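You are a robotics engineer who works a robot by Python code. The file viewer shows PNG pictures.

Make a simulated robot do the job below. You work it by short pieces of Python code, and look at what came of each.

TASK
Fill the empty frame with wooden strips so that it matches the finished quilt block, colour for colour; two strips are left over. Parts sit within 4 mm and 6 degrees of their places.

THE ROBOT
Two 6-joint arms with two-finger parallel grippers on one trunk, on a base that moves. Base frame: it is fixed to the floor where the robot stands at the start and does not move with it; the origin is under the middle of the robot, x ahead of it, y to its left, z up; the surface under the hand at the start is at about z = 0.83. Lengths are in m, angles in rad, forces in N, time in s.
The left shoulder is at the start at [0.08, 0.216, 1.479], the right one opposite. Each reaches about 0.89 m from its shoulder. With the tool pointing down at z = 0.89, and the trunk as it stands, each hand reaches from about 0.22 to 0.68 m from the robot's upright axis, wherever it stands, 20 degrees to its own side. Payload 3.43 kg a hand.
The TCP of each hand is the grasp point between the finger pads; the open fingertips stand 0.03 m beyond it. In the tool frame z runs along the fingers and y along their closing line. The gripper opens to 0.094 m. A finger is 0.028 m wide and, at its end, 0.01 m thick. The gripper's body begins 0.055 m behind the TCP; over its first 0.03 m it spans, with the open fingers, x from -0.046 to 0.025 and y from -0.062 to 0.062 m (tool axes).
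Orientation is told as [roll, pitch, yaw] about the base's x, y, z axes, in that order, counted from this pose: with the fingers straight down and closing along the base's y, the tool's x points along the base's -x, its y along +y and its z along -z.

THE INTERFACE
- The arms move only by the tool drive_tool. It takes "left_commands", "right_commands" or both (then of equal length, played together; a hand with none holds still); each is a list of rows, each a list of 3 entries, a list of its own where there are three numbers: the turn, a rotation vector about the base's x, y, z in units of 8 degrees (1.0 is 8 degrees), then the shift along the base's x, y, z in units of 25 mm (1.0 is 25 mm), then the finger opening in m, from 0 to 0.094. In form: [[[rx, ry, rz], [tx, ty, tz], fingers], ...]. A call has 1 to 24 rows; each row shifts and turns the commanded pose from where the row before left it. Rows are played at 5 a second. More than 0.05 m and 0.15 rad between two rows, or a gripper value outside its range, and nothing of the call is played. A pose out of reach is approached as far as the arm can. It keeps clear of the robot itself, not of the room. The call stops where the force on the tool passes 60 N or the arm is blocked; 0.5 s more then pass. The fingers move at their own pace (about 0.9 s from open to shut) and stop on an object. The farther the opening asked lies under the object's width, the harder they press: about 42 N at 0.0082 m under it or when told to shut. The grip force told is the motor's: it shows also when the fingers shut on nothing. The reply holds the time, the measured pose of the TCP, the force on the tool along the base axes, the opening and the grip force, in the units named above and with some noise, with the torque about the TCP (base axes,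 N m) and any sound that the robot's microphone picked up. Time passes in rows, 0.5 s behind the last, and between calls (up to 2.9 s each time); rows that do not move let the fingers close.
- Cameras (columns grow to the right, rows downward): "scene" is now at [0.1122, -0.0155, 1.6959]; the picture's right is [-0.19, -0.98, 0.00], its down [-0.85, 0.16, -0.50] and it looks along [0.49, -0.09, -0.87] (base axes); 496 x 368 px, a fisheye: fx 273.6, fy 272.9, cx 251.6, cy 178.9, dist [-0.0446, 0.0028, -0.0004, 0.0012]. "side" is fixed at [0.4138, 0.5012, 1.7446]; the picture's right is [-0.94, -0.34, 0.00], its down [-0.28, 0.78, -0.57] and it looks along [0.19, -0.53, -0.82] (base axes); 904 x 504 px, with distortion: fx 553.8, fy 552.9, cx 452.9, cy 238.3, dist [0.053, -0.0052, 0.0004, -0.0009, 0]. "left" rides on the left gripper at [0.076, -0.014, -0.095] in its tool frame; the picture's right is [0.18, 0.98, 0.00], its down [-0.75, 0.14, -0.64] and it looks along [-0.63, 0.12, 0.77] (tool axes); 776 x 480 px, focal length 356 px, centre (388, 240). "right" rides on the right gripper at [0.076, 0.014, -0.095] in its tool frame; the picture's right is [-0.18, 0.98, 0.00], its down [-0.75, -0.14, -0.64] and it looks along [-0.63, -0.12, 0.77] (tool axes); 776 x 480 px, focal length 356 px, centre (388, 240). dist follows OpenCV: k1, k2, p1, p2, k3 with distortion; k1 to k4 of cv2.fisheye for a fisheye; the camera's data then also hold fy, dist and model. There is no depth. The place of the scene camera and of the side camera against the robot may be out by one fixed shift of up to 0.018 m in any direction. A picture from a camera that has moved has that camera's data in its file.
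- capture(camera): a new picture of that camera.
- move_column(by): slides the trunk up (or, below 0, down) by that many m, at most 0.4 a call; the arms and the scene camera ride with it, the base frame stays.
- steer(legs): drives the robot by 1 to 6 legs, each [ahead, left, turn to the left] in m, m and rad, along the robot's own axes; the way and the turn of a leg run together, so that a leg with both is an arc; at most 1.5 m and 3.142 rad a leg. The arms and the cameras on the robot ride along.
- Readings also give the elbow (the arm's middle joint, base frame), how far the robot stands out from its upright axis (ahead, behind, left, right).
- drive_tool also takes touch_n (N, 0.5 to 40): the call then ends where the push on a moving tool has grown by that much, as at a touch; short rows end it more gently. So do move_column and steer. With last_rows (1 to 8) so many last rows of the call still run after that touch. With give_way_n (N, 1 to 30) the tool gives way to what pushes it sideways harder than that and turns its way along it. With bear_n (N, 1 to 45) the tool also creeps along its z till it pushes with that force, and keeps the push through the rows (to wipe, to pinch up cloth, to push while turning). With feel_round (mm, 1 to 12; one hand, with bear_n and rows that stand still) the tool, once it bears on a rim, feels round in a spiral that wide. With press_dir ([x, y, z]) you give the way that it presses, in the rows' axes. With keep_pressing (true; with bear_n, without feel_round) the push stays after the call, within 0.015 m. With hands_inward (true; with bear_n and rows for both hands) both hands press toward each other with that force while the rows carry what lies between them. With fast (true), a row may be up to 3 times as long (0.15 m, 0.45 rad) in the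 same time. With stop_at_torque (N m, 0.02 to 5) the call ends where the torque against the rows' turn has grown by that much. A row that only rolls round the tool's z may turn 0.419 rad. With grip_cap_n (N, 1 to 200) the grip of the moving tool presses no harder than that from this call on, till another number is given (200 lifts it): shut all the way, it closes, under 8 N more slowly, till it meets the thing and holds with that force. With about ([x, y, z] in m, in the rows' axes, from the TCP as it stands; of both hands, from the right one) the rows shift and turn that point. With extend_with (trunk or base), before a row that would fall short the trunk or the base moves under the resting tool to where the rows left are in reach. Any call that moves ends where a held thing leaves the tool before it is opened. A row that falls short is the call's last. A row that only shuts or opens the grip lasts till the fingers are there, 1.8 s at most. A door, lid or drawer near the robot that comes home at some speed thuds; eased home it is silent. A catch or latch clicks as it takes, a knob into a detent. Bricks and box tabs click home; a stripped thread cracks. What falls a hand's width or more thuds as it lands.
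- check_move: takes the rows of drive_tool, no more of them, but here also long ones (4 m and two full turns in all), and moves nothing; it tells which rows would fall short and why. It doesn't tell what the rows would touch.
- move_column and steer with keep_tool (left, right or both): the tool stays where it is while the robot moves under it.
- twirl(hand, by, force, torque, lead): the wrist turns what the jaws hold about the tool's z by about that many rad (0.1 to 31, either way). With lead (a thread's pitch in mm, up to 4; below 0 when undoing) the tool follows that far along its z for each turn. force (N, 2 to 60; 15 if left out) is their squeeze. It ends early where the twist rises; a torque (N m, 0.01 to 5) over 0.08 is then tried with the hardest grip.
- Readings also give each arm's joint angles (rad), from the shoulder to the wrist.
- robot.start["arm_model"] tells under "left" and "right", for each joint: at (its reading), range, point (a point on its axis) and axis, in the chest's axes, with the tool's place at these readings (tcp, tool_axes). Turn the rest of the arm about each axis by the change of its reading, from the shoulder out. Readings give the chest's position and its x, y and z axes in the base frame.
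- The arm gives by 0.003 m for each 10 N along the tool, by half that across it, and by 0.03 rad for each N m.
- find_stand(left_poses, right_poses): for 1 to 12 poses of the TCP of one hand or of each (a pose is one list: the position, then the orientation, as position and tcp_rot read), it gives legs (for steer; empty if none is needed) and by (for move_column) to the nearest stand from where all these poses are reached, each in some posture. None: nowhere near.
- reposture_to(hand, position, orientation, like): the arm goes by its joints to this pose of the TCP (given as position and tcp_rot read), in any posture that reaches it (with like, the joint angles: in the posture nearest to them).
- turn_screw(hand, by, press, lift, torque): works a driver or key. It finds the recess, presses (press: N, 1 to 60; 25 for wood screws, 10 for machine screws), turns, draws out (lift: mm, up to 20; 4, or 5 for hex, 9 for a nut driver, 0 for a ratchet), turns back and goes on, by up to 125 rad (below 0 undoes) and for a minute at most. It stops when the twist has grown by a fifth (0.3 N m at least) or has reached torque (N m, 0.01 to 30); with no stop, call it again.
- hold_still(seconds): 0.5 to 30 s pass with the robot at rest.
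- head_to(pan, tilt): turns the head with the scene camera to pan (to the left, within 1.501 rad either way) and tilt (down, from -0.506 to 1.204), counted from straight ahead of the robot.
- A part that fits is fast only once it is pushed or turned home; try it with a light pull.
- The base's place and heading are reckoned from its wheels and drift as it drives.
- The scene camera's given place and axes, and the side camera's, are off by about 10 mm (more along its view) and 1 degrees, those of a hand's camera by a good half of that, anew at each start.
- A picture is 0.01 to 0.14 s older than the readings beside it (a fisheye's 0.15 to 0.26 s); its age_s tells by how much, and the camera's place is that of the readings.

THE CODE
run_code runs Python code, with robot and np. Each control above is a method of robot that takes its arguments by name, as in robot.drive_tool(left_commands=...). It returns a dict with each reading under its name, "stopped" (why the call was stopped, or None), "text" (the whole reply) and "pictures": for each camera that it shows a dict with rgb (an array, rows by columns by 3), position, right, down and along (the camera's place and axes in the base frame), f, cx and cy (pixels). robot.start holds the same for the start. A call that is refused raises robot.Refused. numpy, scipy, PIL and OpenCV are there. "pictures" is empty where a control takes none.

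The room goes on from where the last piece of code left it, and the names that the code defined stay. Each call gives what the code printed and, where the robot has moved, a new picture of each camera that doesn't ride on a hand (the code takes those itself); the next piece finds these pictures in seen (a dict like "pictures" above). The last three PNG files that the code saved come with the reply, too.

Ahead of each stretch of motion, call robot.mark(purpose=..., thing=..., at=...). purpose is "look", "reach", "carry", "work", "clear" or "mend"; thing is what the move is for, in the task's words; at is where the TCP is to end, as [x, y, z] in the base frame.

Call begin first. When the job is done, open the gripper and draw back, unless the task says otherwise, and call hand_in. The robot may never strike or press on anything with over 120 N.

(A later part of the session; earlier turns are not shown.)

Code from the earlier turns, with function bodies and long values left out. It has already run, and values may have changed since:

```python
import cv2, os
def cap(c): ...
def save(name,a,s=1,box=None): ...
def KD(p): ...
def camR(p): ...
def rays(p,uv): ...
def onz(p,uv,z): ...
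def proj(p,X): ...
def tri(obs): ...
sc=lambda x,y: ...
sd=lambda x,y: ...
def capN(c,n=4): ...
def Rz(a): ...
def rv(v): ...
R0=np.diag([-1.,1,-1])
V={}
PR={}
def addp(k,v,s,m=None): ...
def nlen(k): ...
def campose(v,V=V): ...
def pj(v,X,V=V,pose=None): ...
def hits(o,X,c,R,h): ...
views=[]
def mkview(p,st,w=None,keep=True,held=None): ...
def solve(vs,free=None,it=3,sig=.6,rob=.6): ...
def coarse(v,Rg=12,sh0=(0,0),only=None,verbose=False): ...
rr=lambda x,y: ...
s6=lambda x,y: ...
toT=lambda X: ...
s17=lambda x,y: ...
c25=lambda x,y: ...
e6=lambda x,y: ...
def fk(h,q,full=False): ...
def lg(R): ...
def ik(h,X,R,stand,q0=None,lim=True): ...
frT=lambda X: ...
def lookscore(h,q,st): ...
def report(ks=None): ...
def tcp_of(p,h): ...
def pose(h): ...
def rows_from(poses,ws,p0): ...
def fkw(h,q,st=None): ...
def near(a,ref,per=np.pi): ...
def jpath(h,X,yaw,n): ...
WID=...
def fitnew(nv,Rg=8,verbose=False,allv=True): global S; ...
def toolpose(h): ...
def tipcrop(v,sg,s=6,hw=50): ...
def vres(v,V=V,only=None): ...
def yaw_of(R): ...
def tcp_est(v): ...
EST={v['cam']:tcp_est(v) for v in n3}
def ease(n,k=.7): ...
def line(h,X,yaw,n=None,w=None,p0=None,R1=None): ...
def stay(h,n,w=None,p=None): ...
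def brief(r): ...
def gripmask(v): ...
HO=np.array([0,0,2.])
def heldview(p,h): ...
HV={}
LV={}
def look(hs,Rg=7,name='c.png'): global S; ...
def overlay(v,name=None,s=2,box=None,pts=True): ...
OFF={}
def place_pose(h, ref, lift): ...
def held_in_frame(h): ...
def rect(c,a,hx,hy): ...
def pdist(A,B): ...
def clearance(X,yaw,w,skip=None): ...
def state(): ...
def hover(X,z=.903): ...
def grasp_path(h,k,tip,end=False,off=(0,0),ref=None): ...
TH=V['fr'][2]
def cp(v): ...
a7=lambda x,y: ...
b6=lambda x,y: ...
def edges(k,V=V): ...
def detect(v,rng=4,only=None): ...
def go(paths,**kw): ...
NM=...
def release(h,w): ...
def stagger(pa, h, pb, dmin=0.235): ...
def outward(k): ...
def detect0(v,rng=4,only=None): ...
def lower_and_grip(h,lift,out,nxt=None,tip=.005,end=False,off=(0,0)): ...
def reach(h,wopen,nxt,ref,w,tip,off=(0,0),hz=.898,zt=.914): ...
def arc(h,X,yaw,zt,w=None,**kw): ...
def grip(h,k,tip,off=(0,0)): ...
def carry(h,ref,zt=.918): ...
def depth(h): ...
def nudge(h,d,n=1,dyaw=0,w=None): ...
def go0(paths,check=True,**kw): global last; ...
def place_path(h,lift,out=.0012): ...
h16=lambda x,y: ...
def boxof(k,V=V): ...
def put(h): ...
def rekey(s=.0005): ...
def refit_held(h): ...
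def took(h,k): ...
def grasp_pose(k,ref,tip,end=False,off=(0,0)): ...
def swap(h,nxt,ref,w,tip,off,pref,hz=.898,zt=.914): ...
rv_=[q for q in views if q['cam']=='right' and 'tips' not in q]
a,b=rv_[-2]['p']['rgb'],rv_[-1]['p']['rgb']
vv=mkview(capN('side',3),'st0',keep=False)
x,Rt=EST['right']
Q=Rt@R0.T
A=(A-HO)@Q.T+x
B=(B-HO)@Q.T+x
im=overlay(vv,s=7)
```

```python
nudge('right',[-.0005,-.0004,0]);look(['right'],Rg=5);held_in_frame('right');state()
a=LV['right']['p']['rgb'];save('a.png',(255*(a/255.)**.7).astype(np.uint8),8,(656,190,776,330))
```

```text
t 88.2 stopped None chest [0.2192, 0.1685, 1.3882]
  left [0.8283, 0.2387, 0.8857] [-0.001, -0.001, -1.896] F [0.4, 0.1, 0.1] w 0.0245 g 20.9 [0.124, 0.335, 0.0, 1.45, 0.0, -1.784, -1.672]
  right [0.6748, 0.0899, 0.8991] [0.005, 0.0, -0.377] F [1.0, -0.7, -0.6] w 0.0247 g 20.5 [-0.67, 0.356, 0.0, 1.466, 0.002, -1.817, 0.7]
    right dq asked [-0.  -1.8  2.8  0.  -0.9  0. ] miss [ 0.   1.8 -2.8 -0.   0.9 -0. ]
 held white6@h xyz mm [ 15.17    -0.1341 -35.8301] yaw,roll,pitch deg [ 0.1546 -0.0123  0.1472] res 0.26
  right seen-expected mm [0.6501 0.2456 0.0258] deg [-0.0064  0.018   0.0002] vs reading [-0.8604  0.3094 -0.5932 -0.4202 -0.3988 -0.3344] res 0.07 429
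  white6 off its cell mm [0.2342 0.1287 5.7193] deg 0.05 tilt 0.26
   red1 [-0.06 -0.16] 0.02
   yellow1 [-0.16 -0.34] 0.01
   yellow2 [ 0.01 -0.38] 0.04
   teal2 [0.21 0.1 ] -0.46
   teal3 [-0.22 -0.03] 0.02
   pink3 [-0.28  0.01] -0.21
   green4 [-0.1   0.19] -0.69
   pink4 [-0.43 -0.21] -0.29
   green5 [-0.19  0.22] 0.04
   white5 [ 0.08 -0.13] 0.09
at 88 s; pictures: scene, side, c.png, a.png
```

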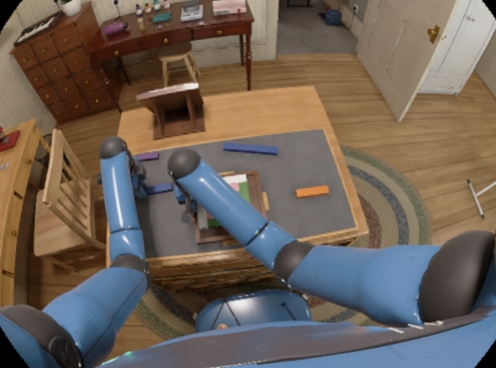

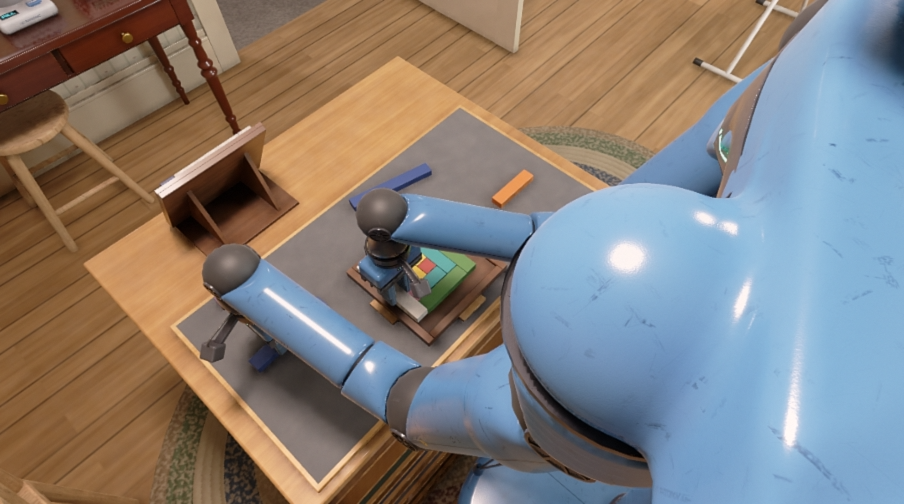

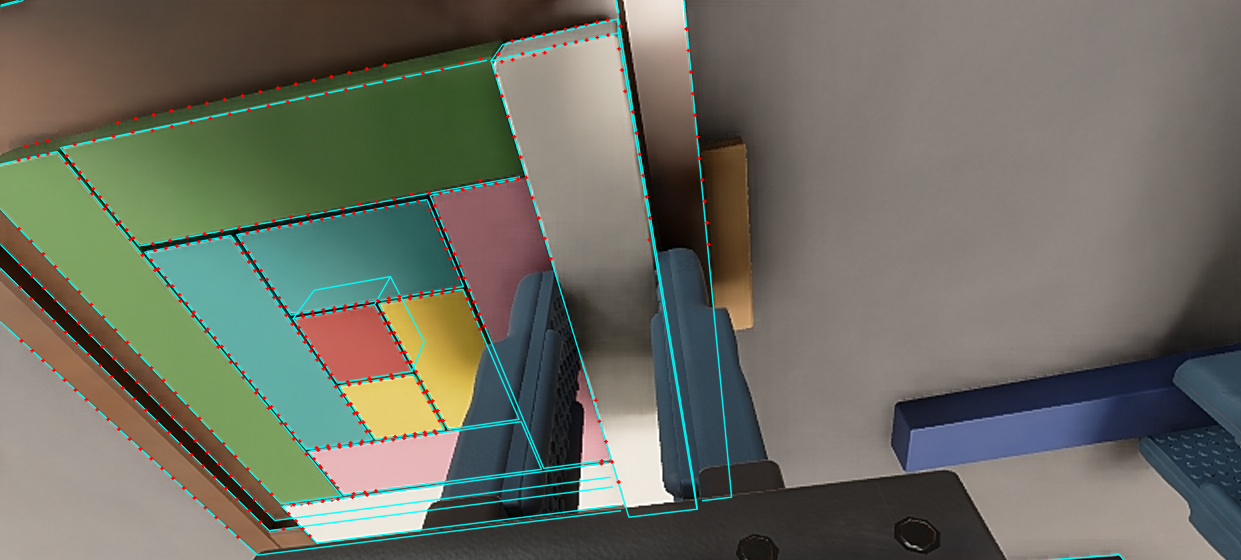

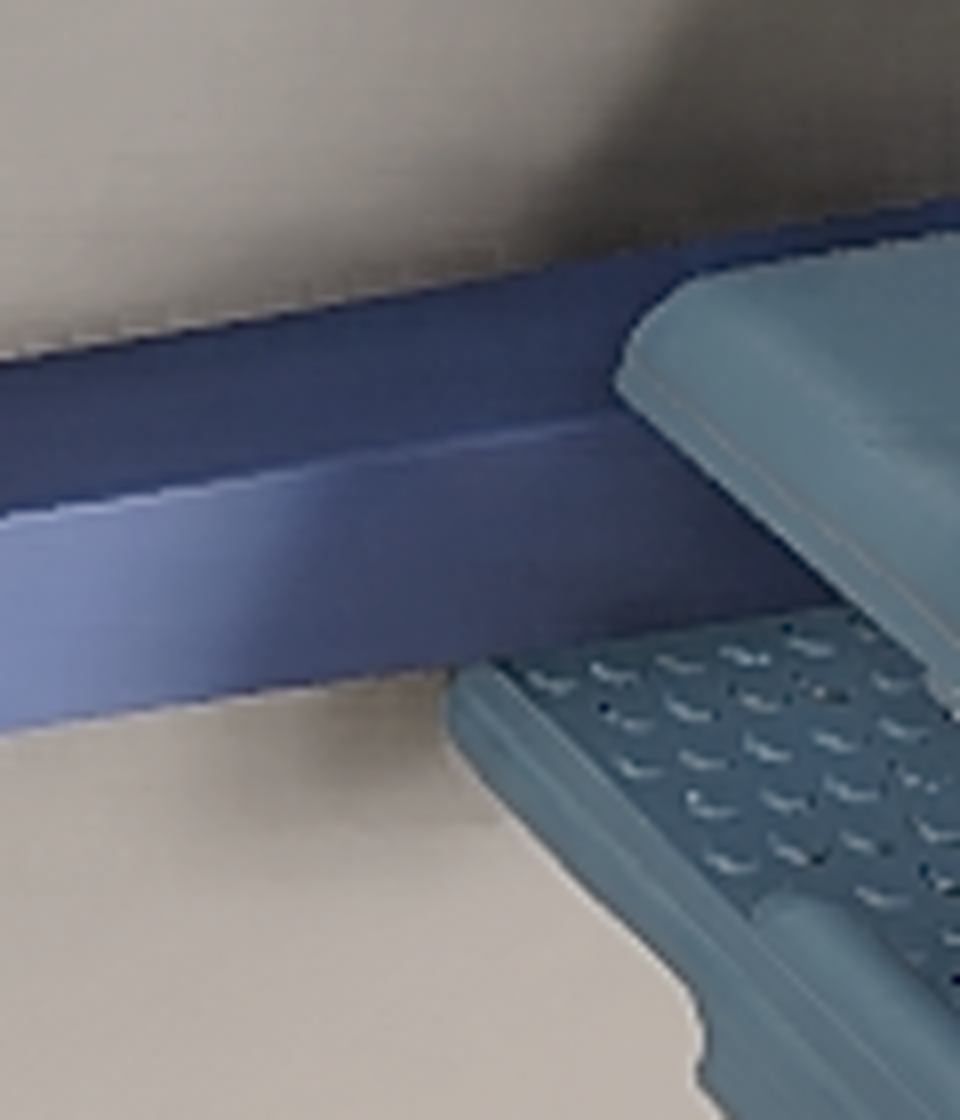

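```python
release('right',.028);look(['right'],Rg=5,name='b.png');state()
save('a.png',capN('side',2)['rgb'],6,(335,185,520,355))
```

```text
white6 off its cell mm [0.2342 0.1287 5.7193] deg 0.05 tilt 0.26
t 89.0 stopped None chest [0.2192, 0.1685, 1.3882]
  left [0.8283, 0.2387, 0.8857] [-0.001, -0.001, -1.896] F [0.5, -1.0, 0.1] w 0.0245 g 20.9 [0.124, 0.335, 0.0, 1.45, 0.0, -1.784, -1.672]
  right [0.6734, 0.0904, 0.8997] [0.005, 0.0, -0.377] F [0.1, -0.9, 0.3] w 0.0279 g 0.2 [-0.67, 0.353, 0.0, 1.47, 0.002, -1.819, 0.7]
  right seen-expected mm [-1.0464 -0.512  -0.6249] deg [-0.0901 -0.0803 -0.0289] vs reading [ 0.7072 -0.5374 -0.1392  0.8194  0.3506 -0.1231] res 0.12 501
   red1 [-0.06 -0.16] 0.01
   yellow1 [-0.18 -0.34] -0.01
   yellow2 [-0.01 -0.38] -0.0
   teal2 [0.22 0.26] -0.47
   teal3 [-0.22  0.02] -0.05
   pink3 [-0.3   0.01] -0.2
   green4 [-0.07  0.34] -0.68
   pink4 [-0.48 -0.4 ] -0.11
   green5 [-0.14  0.25] -0.0
   white5 [ 0.01 -0.41] 0.09
   white6 [-0.87 -0.41] -0.01
at 89 s; pictures: scene, side, b.png, a.png
```

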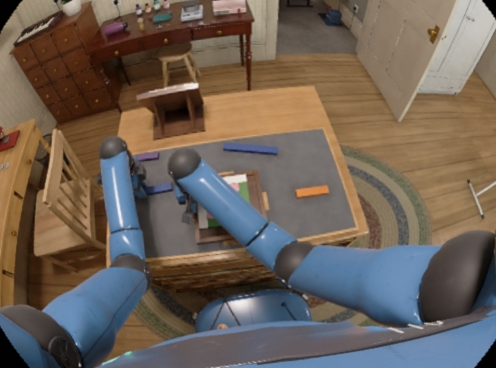

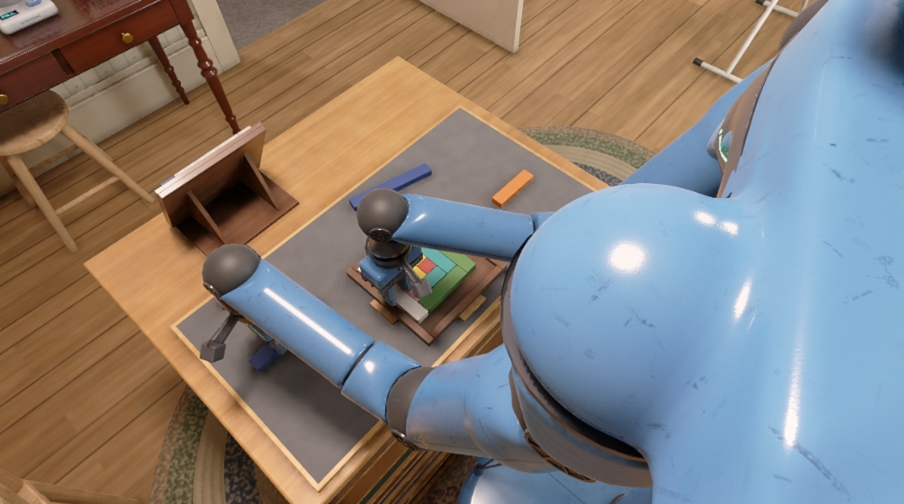

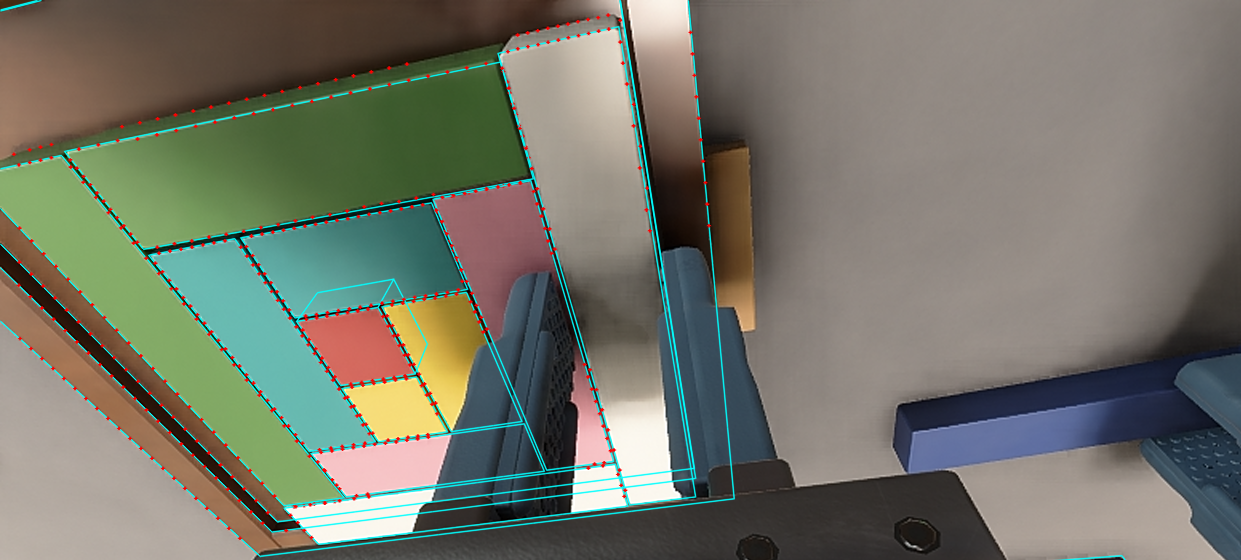

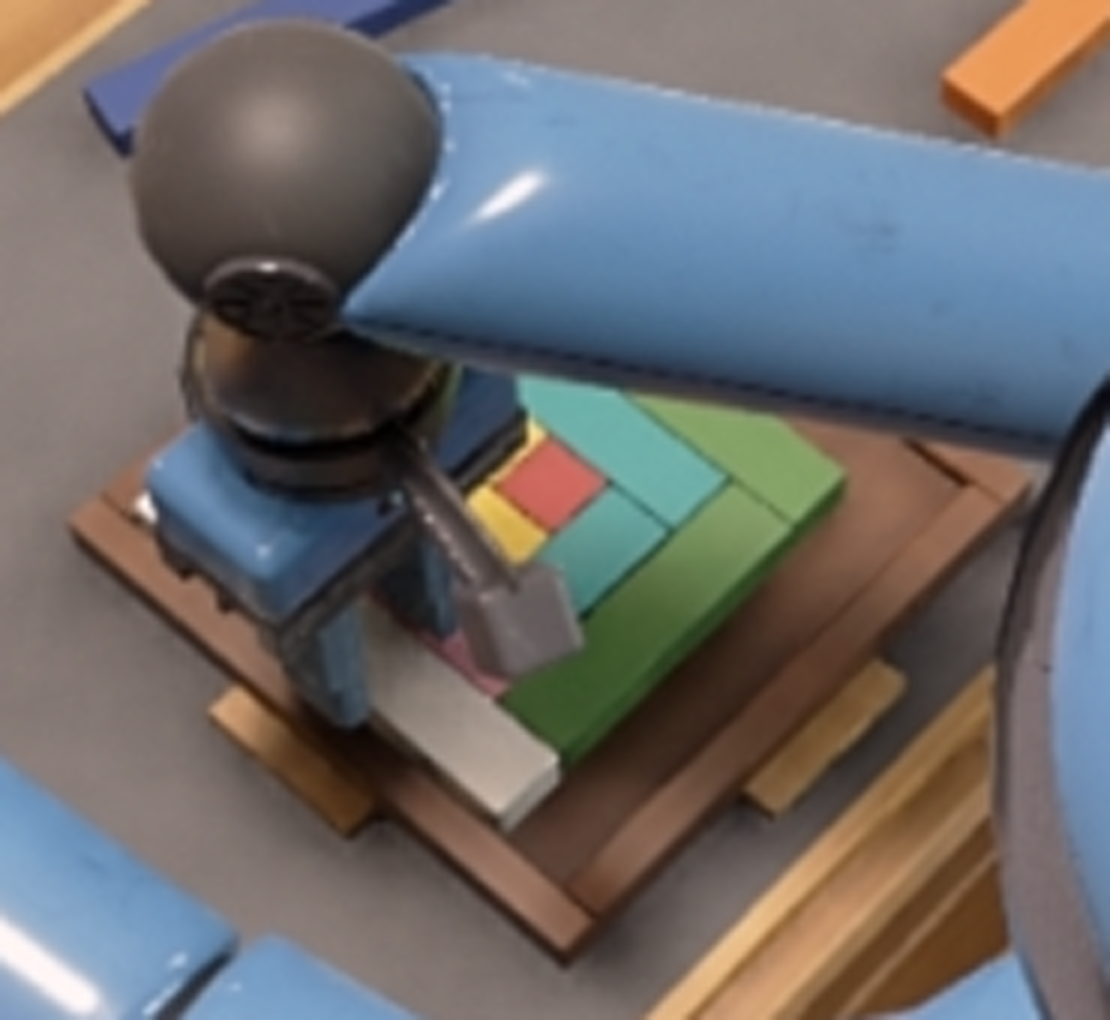

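```python
X,y=grasp_pose('blue7',TH+1.3,.014,False,(-.027,0));clearance(X,y,.04,'blue7');print(toT(X),np.degrees(y-TH))
pa=arc('right',hover(X,.898),y,.914,w=.04,wdelay=.005);x,R=EST['left'];im0=LV['left']['p']['rgb']
pb=stay('left',len(pa)-3)+[(x+[0,0,d],R,WID['left']) for d in (.004,.012,.018)]
robot.mark(purpose='reach',thing=NM['blue7'],at=X.tolist())
go({'right':pa,'left':pb});look(['left','right'])
b=LV['left']['p']['rgb'];save('a.png',np.vstack([np.hstack([im0[0:70,355:465],b[0:70,355:465]]),np.hstack([im0[255:325,315:425],b[255:325,315:425]])]),6)
```

```text
finger clearance mm {}
[ 0.1878 -0.122   0.8845] 74.90188775382386
t 92.1 stopped None chest [0.2193, 0.1686, 1.3882]
  left [0.8288, 0.238, 0.9024] [0.001, -0.001, -1.896] F [-0.6, 1.0, -0.5] w 0.0245 g 21.3 [0.124, 0.342, 0.0, 1.496, 0.0, -1.836, -1.672]
  right [0.7786, -0.165, 0.8998] [0.004, -0.002, 0.931] F [0.5, -0.1, 0.5] w 0.0397 g 0.1 [-0.164, 0.651, 0.0, 0.979, 0.002, -1.632, -1.117]
    right dq asked [  506.8   293.3  -484.4    -1.3   187.3 -1816.5] miss [-0.8  4.7 -6.6  1.3 -0.3 -0.5]
    left dq asked [  0.    6.6  46.9  -0.  -53.6  -0.1] miss [-0.   0.4 -0.9  0.   1.6  0.1]
 held blue6@h xyz mm [ 24.1582   0.0744 -37.2366] yaw,roll,pitch deg [-0.024   0.0048 -0.0982] res 0.21
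  left seen-expected mm [ 1.0313 -0.241  -0.2863] deg [-0.0188 -0.0489 -0.0631] vs reading [-0.4338  0.4061 -0.3838 -0.5387 -0.3742  0.1628] res 0.17 92
  right seen-expected mm [ 0.8568 -0.9272  0.9918] deg [-0.0298  0.2494 -0.0759] vs reading [-1.672   0.7651 -1.3624 -0.1991  0.9525  0.6333] res 0.19 278
at 92 s; pictures: scene, side, c.png, a.png
```

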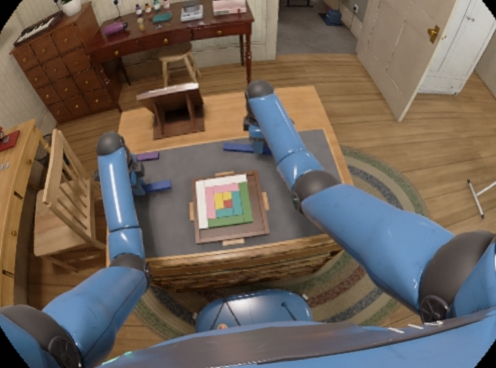

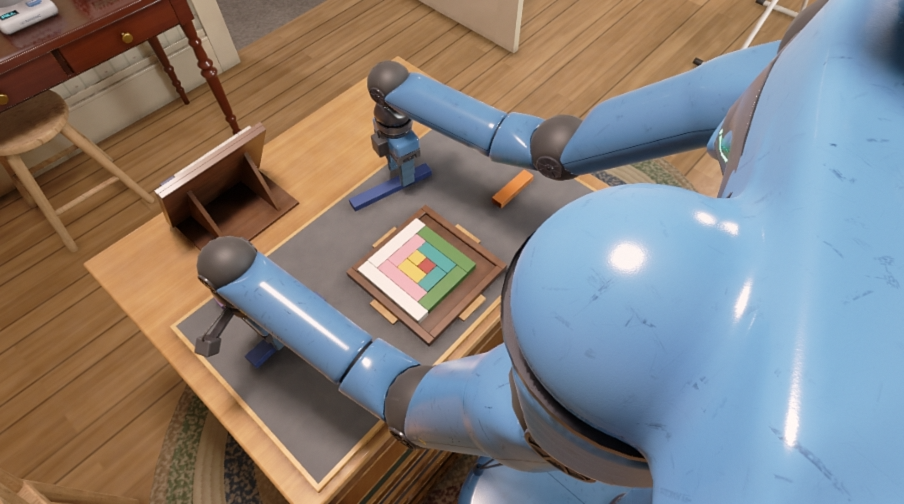

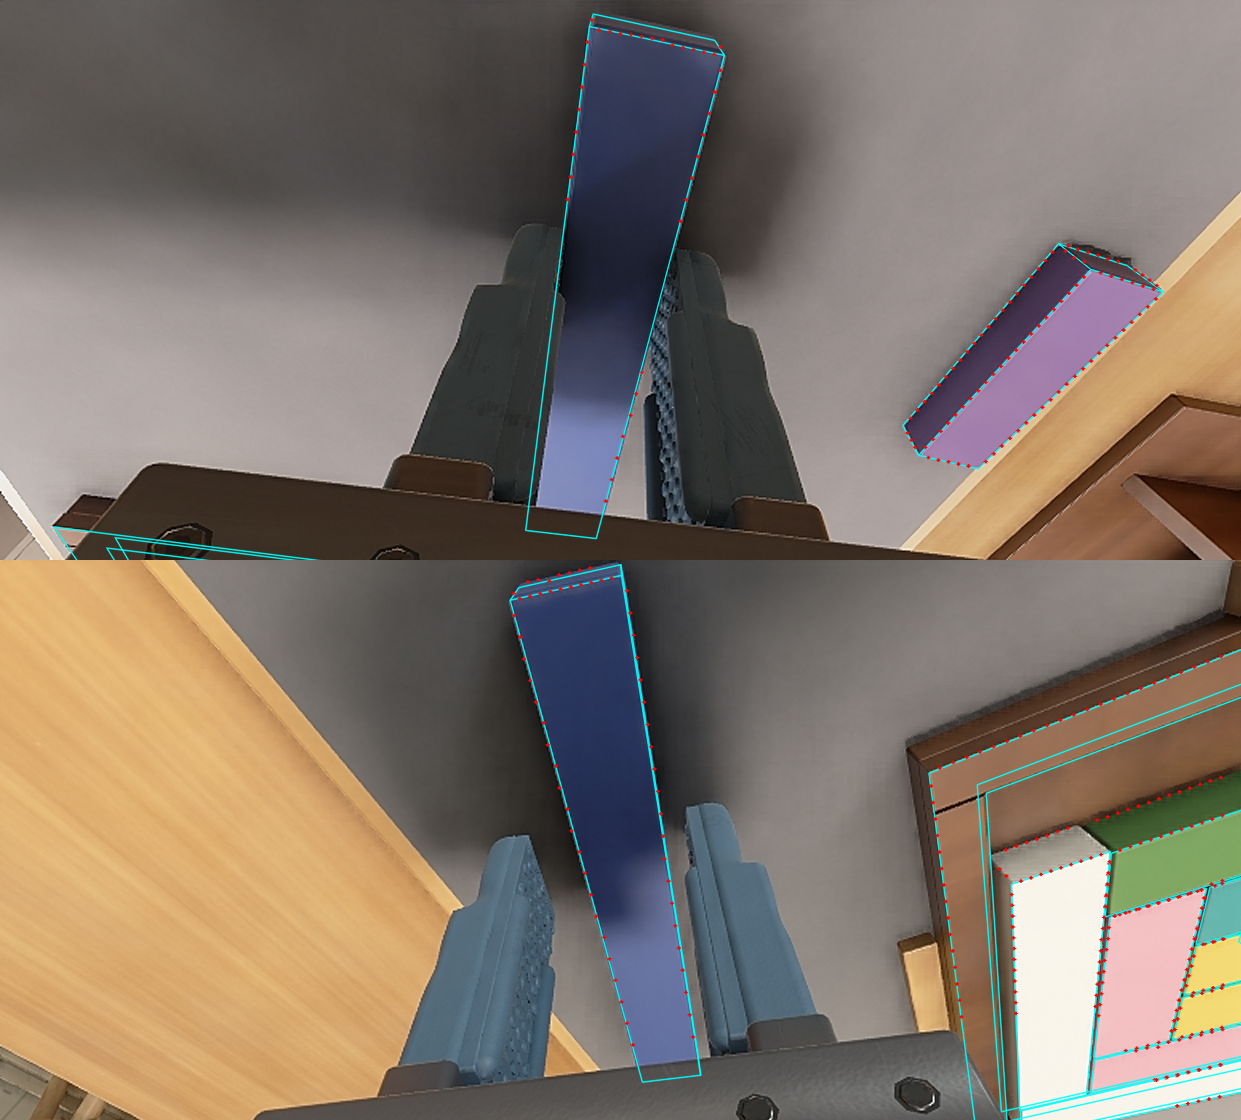

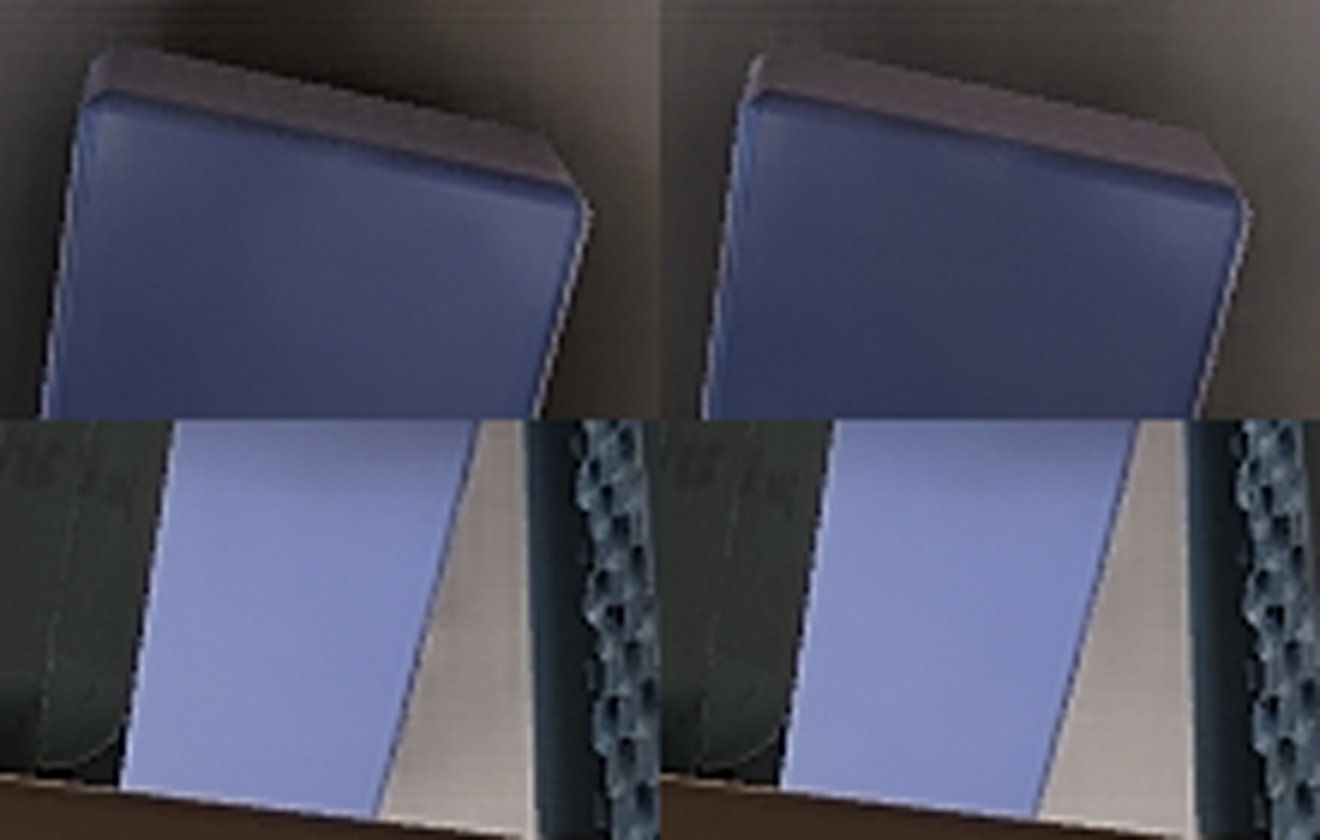

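```python
OFF['blue6']=(-.002,-.0005)
X,y=place_pose('left',TH-1.57,.020);pl=arc('left',X,y,.919,rise=.004);pr_=grasp_path('right','blue7',.0137,False,(-.027,0))
robot.mark(purpose='carry',thing=NM['blue6'],at=place_pose('left',y,.005)[0].tolist())
go({'left':pl,'right':pr_[:-1]+[pr_[-2]]*2+[pr_[-1]]*4});took('right','blue7');look(['left','right']);refit_held('right');print(depth('right'));held_in_frame('left');state()
```

```text
finger clearance mm {}
t 94.7 stopped None chest [0.2193, 0.1685, 1.3882]
  left [0.5853, 0.0786, 0.9158] [-0.006, -0.004, -1.939] F [-0.3, -0.3, -0.9] w 0.0245 g 21.1 [-0.531, 0.003, 0.0, 1.981, 0.005, -1.988, -1.056]
  right [0.7779, -0.1657, 0.8847] [-0.007, -0.002, 0.931] F [-0.3, -0.3, -0.1] w 0.0246 g 21.1 [-0.166, 0.642, 0.0, 0.944, -0.002, -1.581, -1.114]
    left dq asked [-655.1 -341.1  487.     2.  -147.9  609.6] miss [ 0.1  2.1 -2.   3.  -4.1  6.4]
    right dq asked [ -0.8  -2.7 -42.    1.3  48.9  -0.7] miss [-1.2 -6.3  7.  -5.3  2.1  3.7]
 held blue6@h xyz mm [ 24.0463   0.3906 -37.2426] yaw,roll,pitch deg [-0.0889 -0.0058 -0.098 ] res 0.21
 held blue7@h xyz mm [ 28.3962   0.3109 -36.0916] yaw,roll,pitch deg [ 0.1116 -0.009   0.102 ] res 0.12
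  left seen-expected mm [-0.104  -1.3125  0.6485] deg [-0.0244  0.3805  0.3937] vs reading [ 2.3358  0.3545 -2.0611 -0.4216  0.5097 -1.2323] res 0.09 420
  right seen-expected mm [-0.0518 -0.1539 -0.4637] deg [-0.3121 -0.2772 -0.082 ] vs reading [-0.6536  0.539   0.5767 -0.8558  0.3763  0.0577] res 0.15 164
 from grasp [ 27.2046   0.3265 -35.6313] -0.08611954380165215
 held blue7@h xyz mm [ 28.2487   0.3717 -35.5919] yaw,roll,pitch deg [ 0.1339 -0.005  -0.0482] res 0.15
0.0019257923653718603
  blue6 off its cell mm [-1.3702 -1.7634 20.6796] deg 0.34 tilt 0.44
   red1 [-0.03 -0.14] 0.02
   yellow1 [-0.13 -0.27] -0.01
   yellow2 [ 0.05 -0.21] 0.14
   teal2 [0.22 0.07] -0.41
   teal3 [-0.16  0.01] 0.06
   pink3 [-0.35  0.1 ] -0.14
   green4 [-0.26 -0.09] -0.4
   pink4 [-0.4  -0.19] -0.07
   green5 [0.84 0.24] 0.25
   white5 [-0.15 -0.33] 0.11
   white6 [-1.1  -0.26] -0.09
at 95 s; pictures: scene, side, c.png
```

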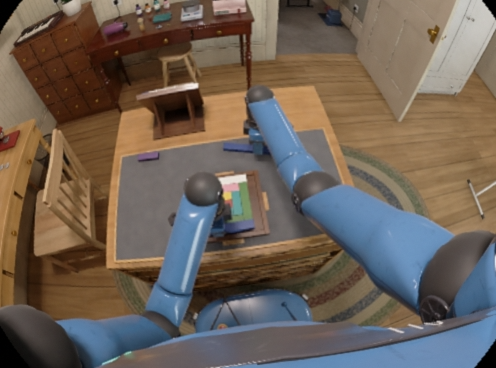

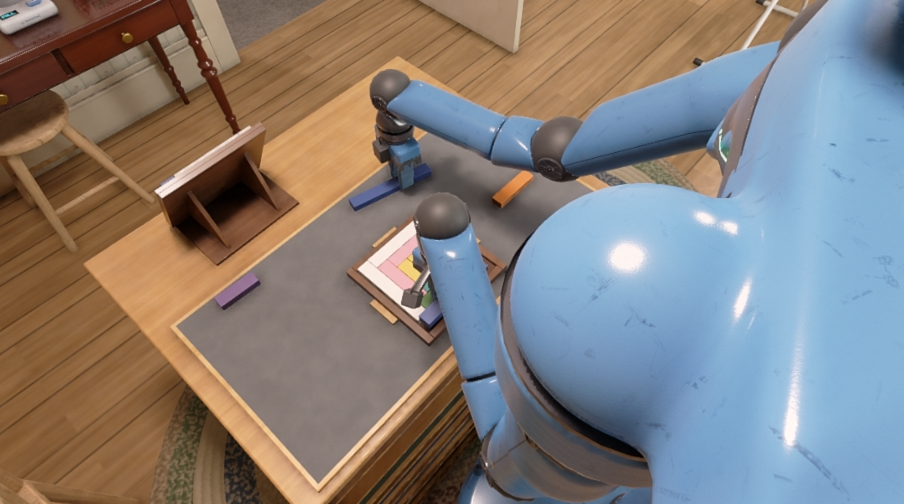

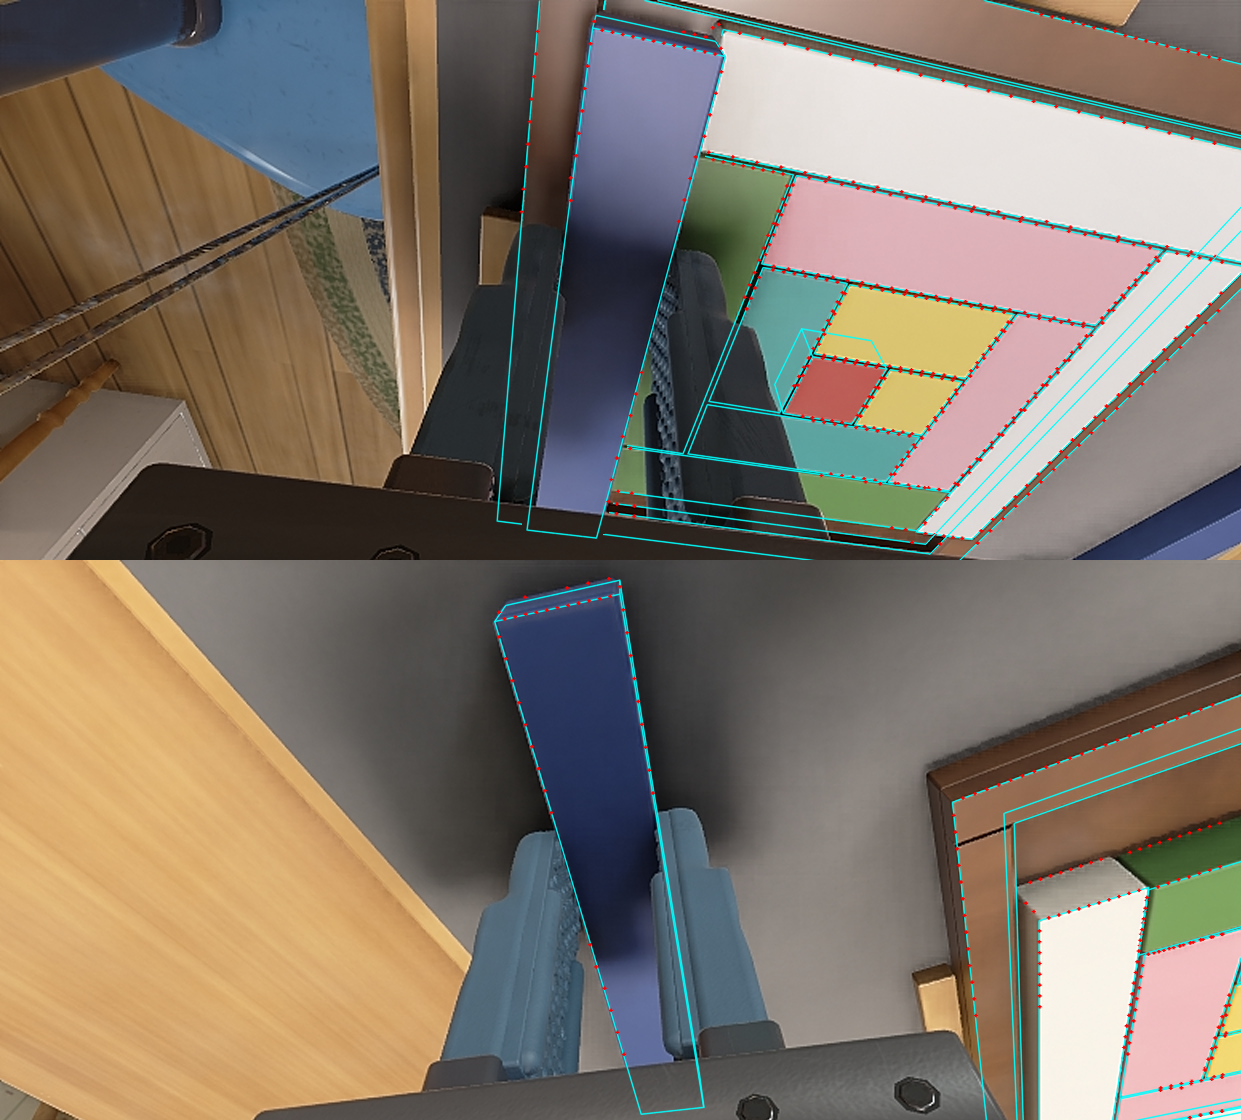

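```python
OFF['blue6']=(.0003,-.0004);rekey();GR7=LV['right']
lower_and_grip('left',.0053,(-.0024,-.0005))
```

```text
t 96.1 stopped None chest [0.2193, 0.1684, 1.3882]
  left [0.587, 0.0801, 0.8994] [0.003, 0.004, -1.946] F [-0.3, -0.5, 0.1] w 0.0245 g 20.2 [-0.532, -0.01, 0.0, 1.946, -0.005, -1.934, -1.068]
  right [0.7779, -0.1658, 0.8847] [-0.007, -0.002, 0.933] F [-0.8, -0.7, -0.4] w 0.0246 g 20.9 [-0.166, 0.642, 0.0, 0.944, -0.002, -1.581, -1.114]
    left dq asked [  2.2 -11.7 -36.7  -5.9  52.3 -10.5] miss [-3.2 -1.3  1.7 -4.1  1.7 -1.5]
 held blue6@h xyz mm [ 24.1605   0.1642 -37.2373] yaw,roll,pitch deg [-0.1698 -0.006  -0.0948] res 0.28
  left seen-expected mm [-0.6022  0.4972 -0.8062] deg [ 0.1543 -0.3168 -0.1522] vs reading [ 0.449   0.3937 -0.059  -0.0568 -0.6259  0.2997] res 0.08 381
  blue6 off its cell mm [-0.5823 -0.0933  4.4362] deg -0.23 tilt 0.28
   red1 [-0.04 -0.14] 0.02
   yellow1 [-0.18 -0.21] -0.0
   yellow2 [-0.05 -0.12] 0.07
   teal2 [0.22 0.05] -0.37
   teal3 [-0.21  0.03] -0.01
   pink3 [-0.37  0.07] -0.11
   green4 [-0.36  0.86] -0.25
   pink4 [-0.36 -0.24] -0.06
   green5 [0.98 0.53] 0.46
   white5 [-0.09 -0.47] 0.15
   white6 [-1.1  -0.21] -0.08
at 96 s; pictures: scene, side, c.png
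```

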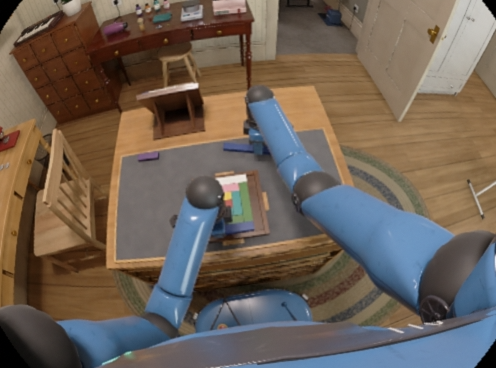

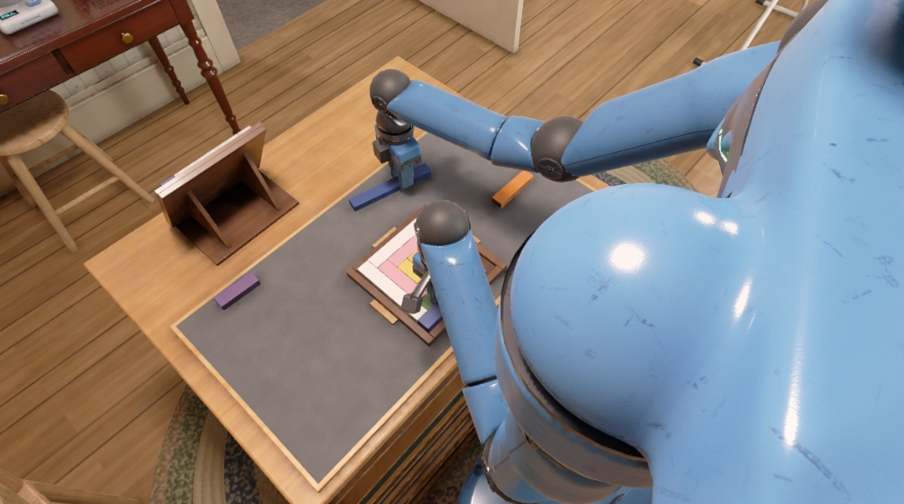

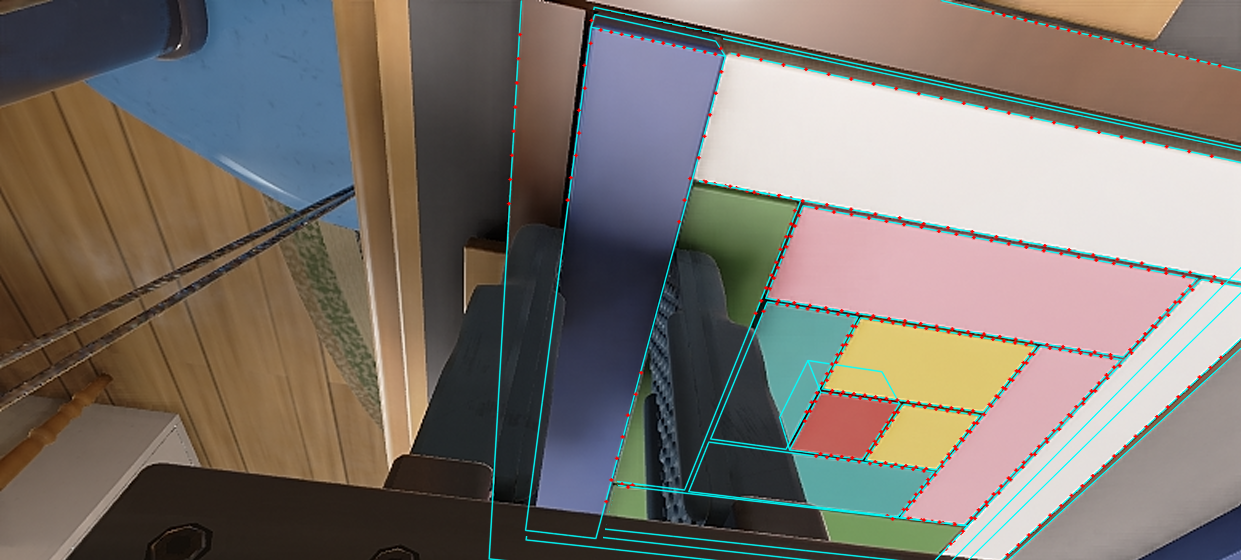

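```python
release('left',.028);look(['left'],Rg=5,name='b.png');state()
save('a.png',LV['left']['p']['rgb'],3.3,(290,0,640,340))
```

```text
blue6 off its cell mm [-0.5823 -0.0933  4.4362] deg -0.23 tilt 0.28
t 96.8 stopped None chest [0.2192, 0.1683, 1.3882]
  left [0.5871, 0.0799, 0.8991] [0.003, 0.004, -1.946] F [1.3, 0.4, 0.4] w 0.0276 g 0.0 [-0.532, -0.01, 0.0, 1.944, -0.005, -1.932, -1.068]
  right [0.7778, -0.1658, 0.8847] [-0.007, -0.002, 0.933] F [-0.6, -0.3, 0.4] w 0.0246 g 20.9 [-0.166, 0.642, 0.0, 0.944, -0.002, -1.581, -1.114]
  left seen-expected mm [ 0.0729 -0.1468 -0.3391] deg [ 0.0095 -0.0136  0.0116] vs reading [ 0.485   0.2895  0.1967 -0.0926 -0.5859  0.2723] res 0.08 445
   red1 [-0.04 -0.14] 0.03
   yellow1 [-0.21 -0.19] -0.0
   yellow2 [-0.1  -0.12] 0.06
   teal2 [0.18 0.06] -0.35
   teal3 [-0.25  0.05] -0.06
   pink3 [-0.42  0.08] -0.09
   green4 [-0.35  0.85] -0.25
   pink4 [-0.41 -0.25] -0.04
   green5 [0.61 0.48] 0.55
   white5 [-0.14 -0.5 ] 0.16
   white6 [-0.41 -0.23] -0.07
   blue6 [-0.29  0.18] 0.19
at 97 s; pictures: scene, side, b.png, a.png
```

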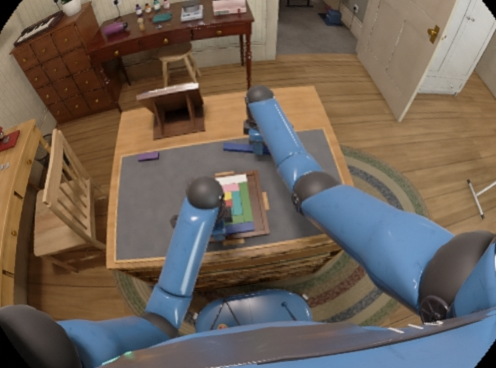

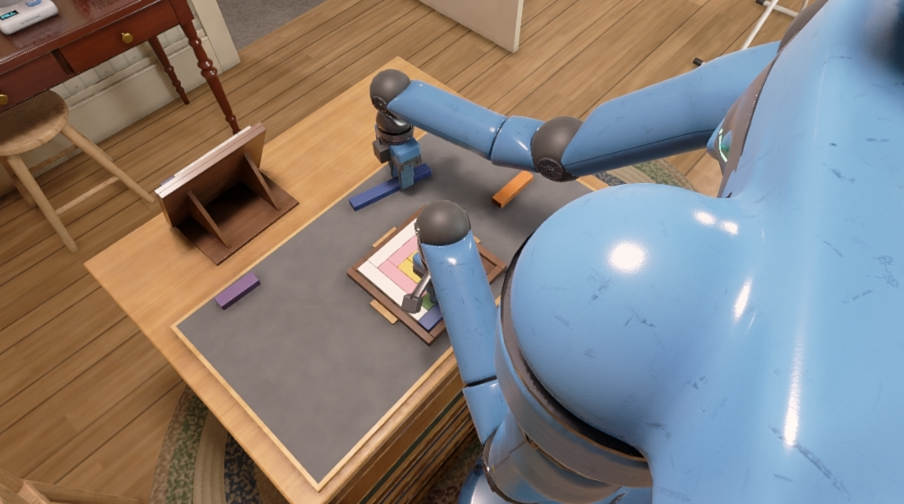

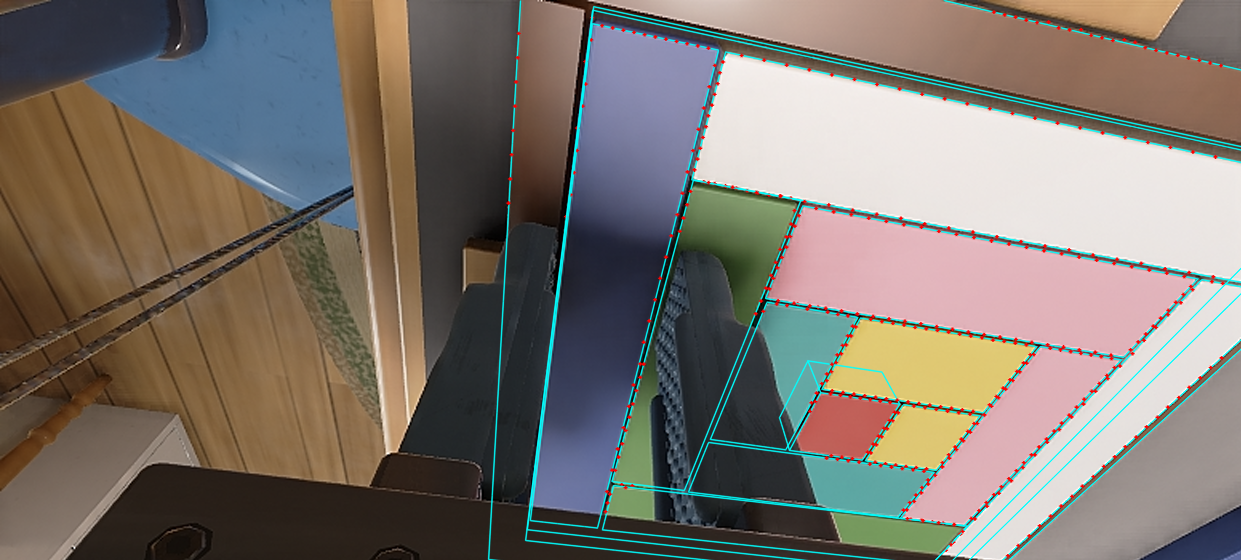

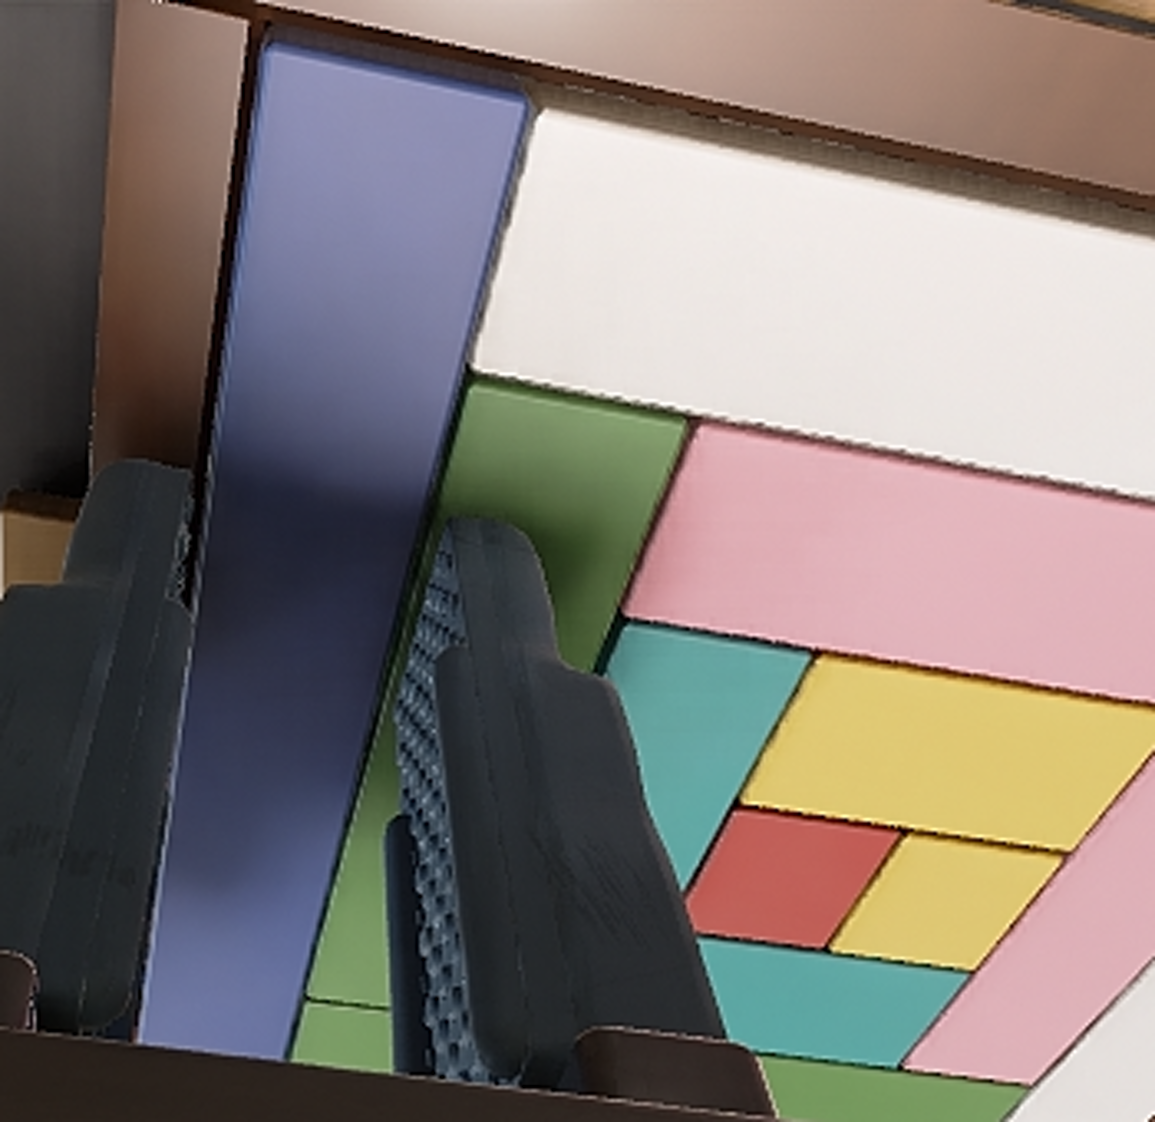

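```python
OFF['blue7']=(0,-.002)
X,y=place_pose('right',TH,.020);print(toT(X),np.degrees(y-TH))
pa=arc('left',frT([-.04,.28,.921]),yaw_of(EST['left'][1]),.921,w=.094,wdelay=.005);pb=stagger(pa,'right',arc('right',X,y,.921,rise=.022),.26)
robot.mark(purpose='carry',thing=NM['blue7'],at=place_pose('right',y,.0055)[0].tolist())
go({'left':pa,'right':pb});rekey();look(['right']);held_in_frame('right');state()
a,b=GR7['p']['rgb'],LV['right']['p']['rgb'];g=lambda a:(255*(a/255.)**.6).astype(np.uint8)
save('a.png',g(np.vstack([np.hstack([a[0:70,295:405],b[0:70,295:405]]),np.hstack([a[255:325,340:450],b[255:325,340:450]])])),6)
overlay(HV['right'],'b.png',9,(295,0,405,70))
```

```text
[-0.0281 -0.0803  0.9134] -0.1332227119907715
  delay 0 min distance 0.31
t 100.1 stopped None chest [0.2193, 0.1684, 1.3882]
  left [0.713, 0.2919, 0.9215] [0.002, -0.003, -1.947] F [0.5, 0.2, 0.0] w 0.0934 g 0.1 [0.201, 0.023, 0.0, 1.981, 0.005, -2.002, -1.798]
  right [0.5907, -0.0461, 0.9135] [0.009, 0.0, -0.374] F [-0.3, 0.7, -1.0] w 0.0246 g 21.5 [-0.386, 0.072, 0.0, 1.897, 0.007, -1.963, 0.414]
    left dq asked [ 731.5   30.    36.8    6.5  -68.4 -729.2] miss [ 1.5  3.   0.2  3.5 -1.6 -0.8]
    right dq asked [-220.4 -568.8  950.5    4.5 -387.4 1528.9] miss [ 0.4 -1.2  2.5  4.5  5.4 -0.9]
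 held blue7@h xyz mm [ 27.5677  -0.4031 -35.6095] yaw,roll,pitch deg [ 0.0421  0.0068 -0.0635] res 0.33
  right seen-expected mm [-0.81    0.6168 -0.0421] deg [ 0.4612 -0.2269  0.191 ] vs reading [-0.2022  0.7457 -0.9026 -0.4668  0.0562 -0.2861] res 0.09 584
  blue7 off its cell mm [-1.6409 -2.0972 19.9323] deg 0.09 tilt 0.53
   red1 [-0.03 -0.13] 0.02
   yellow1 [-0.17 -0.26] -0.0
   yellow2 [ 0.02 -0.1 ] -0.01
   teal2 [0.18 0.14] -0.34
   teal3 [-0.11  0.07] -0.1
   pink3 [-0.36  0.08] -0.07
   green4 [-0.39 -0.15] -0.11
   pink4 [-0.46 -0.21] -0.08
   green5 [0.1  0.09] 0.37
   white5 [ 0.06 -0.53] 0.14
   white6 [-0.54 -0.27] -0.02
   blue6 [-0.14  0.38] -0.08
at 100 s; pictures: scene, side, c.png, a.png, b.png
```

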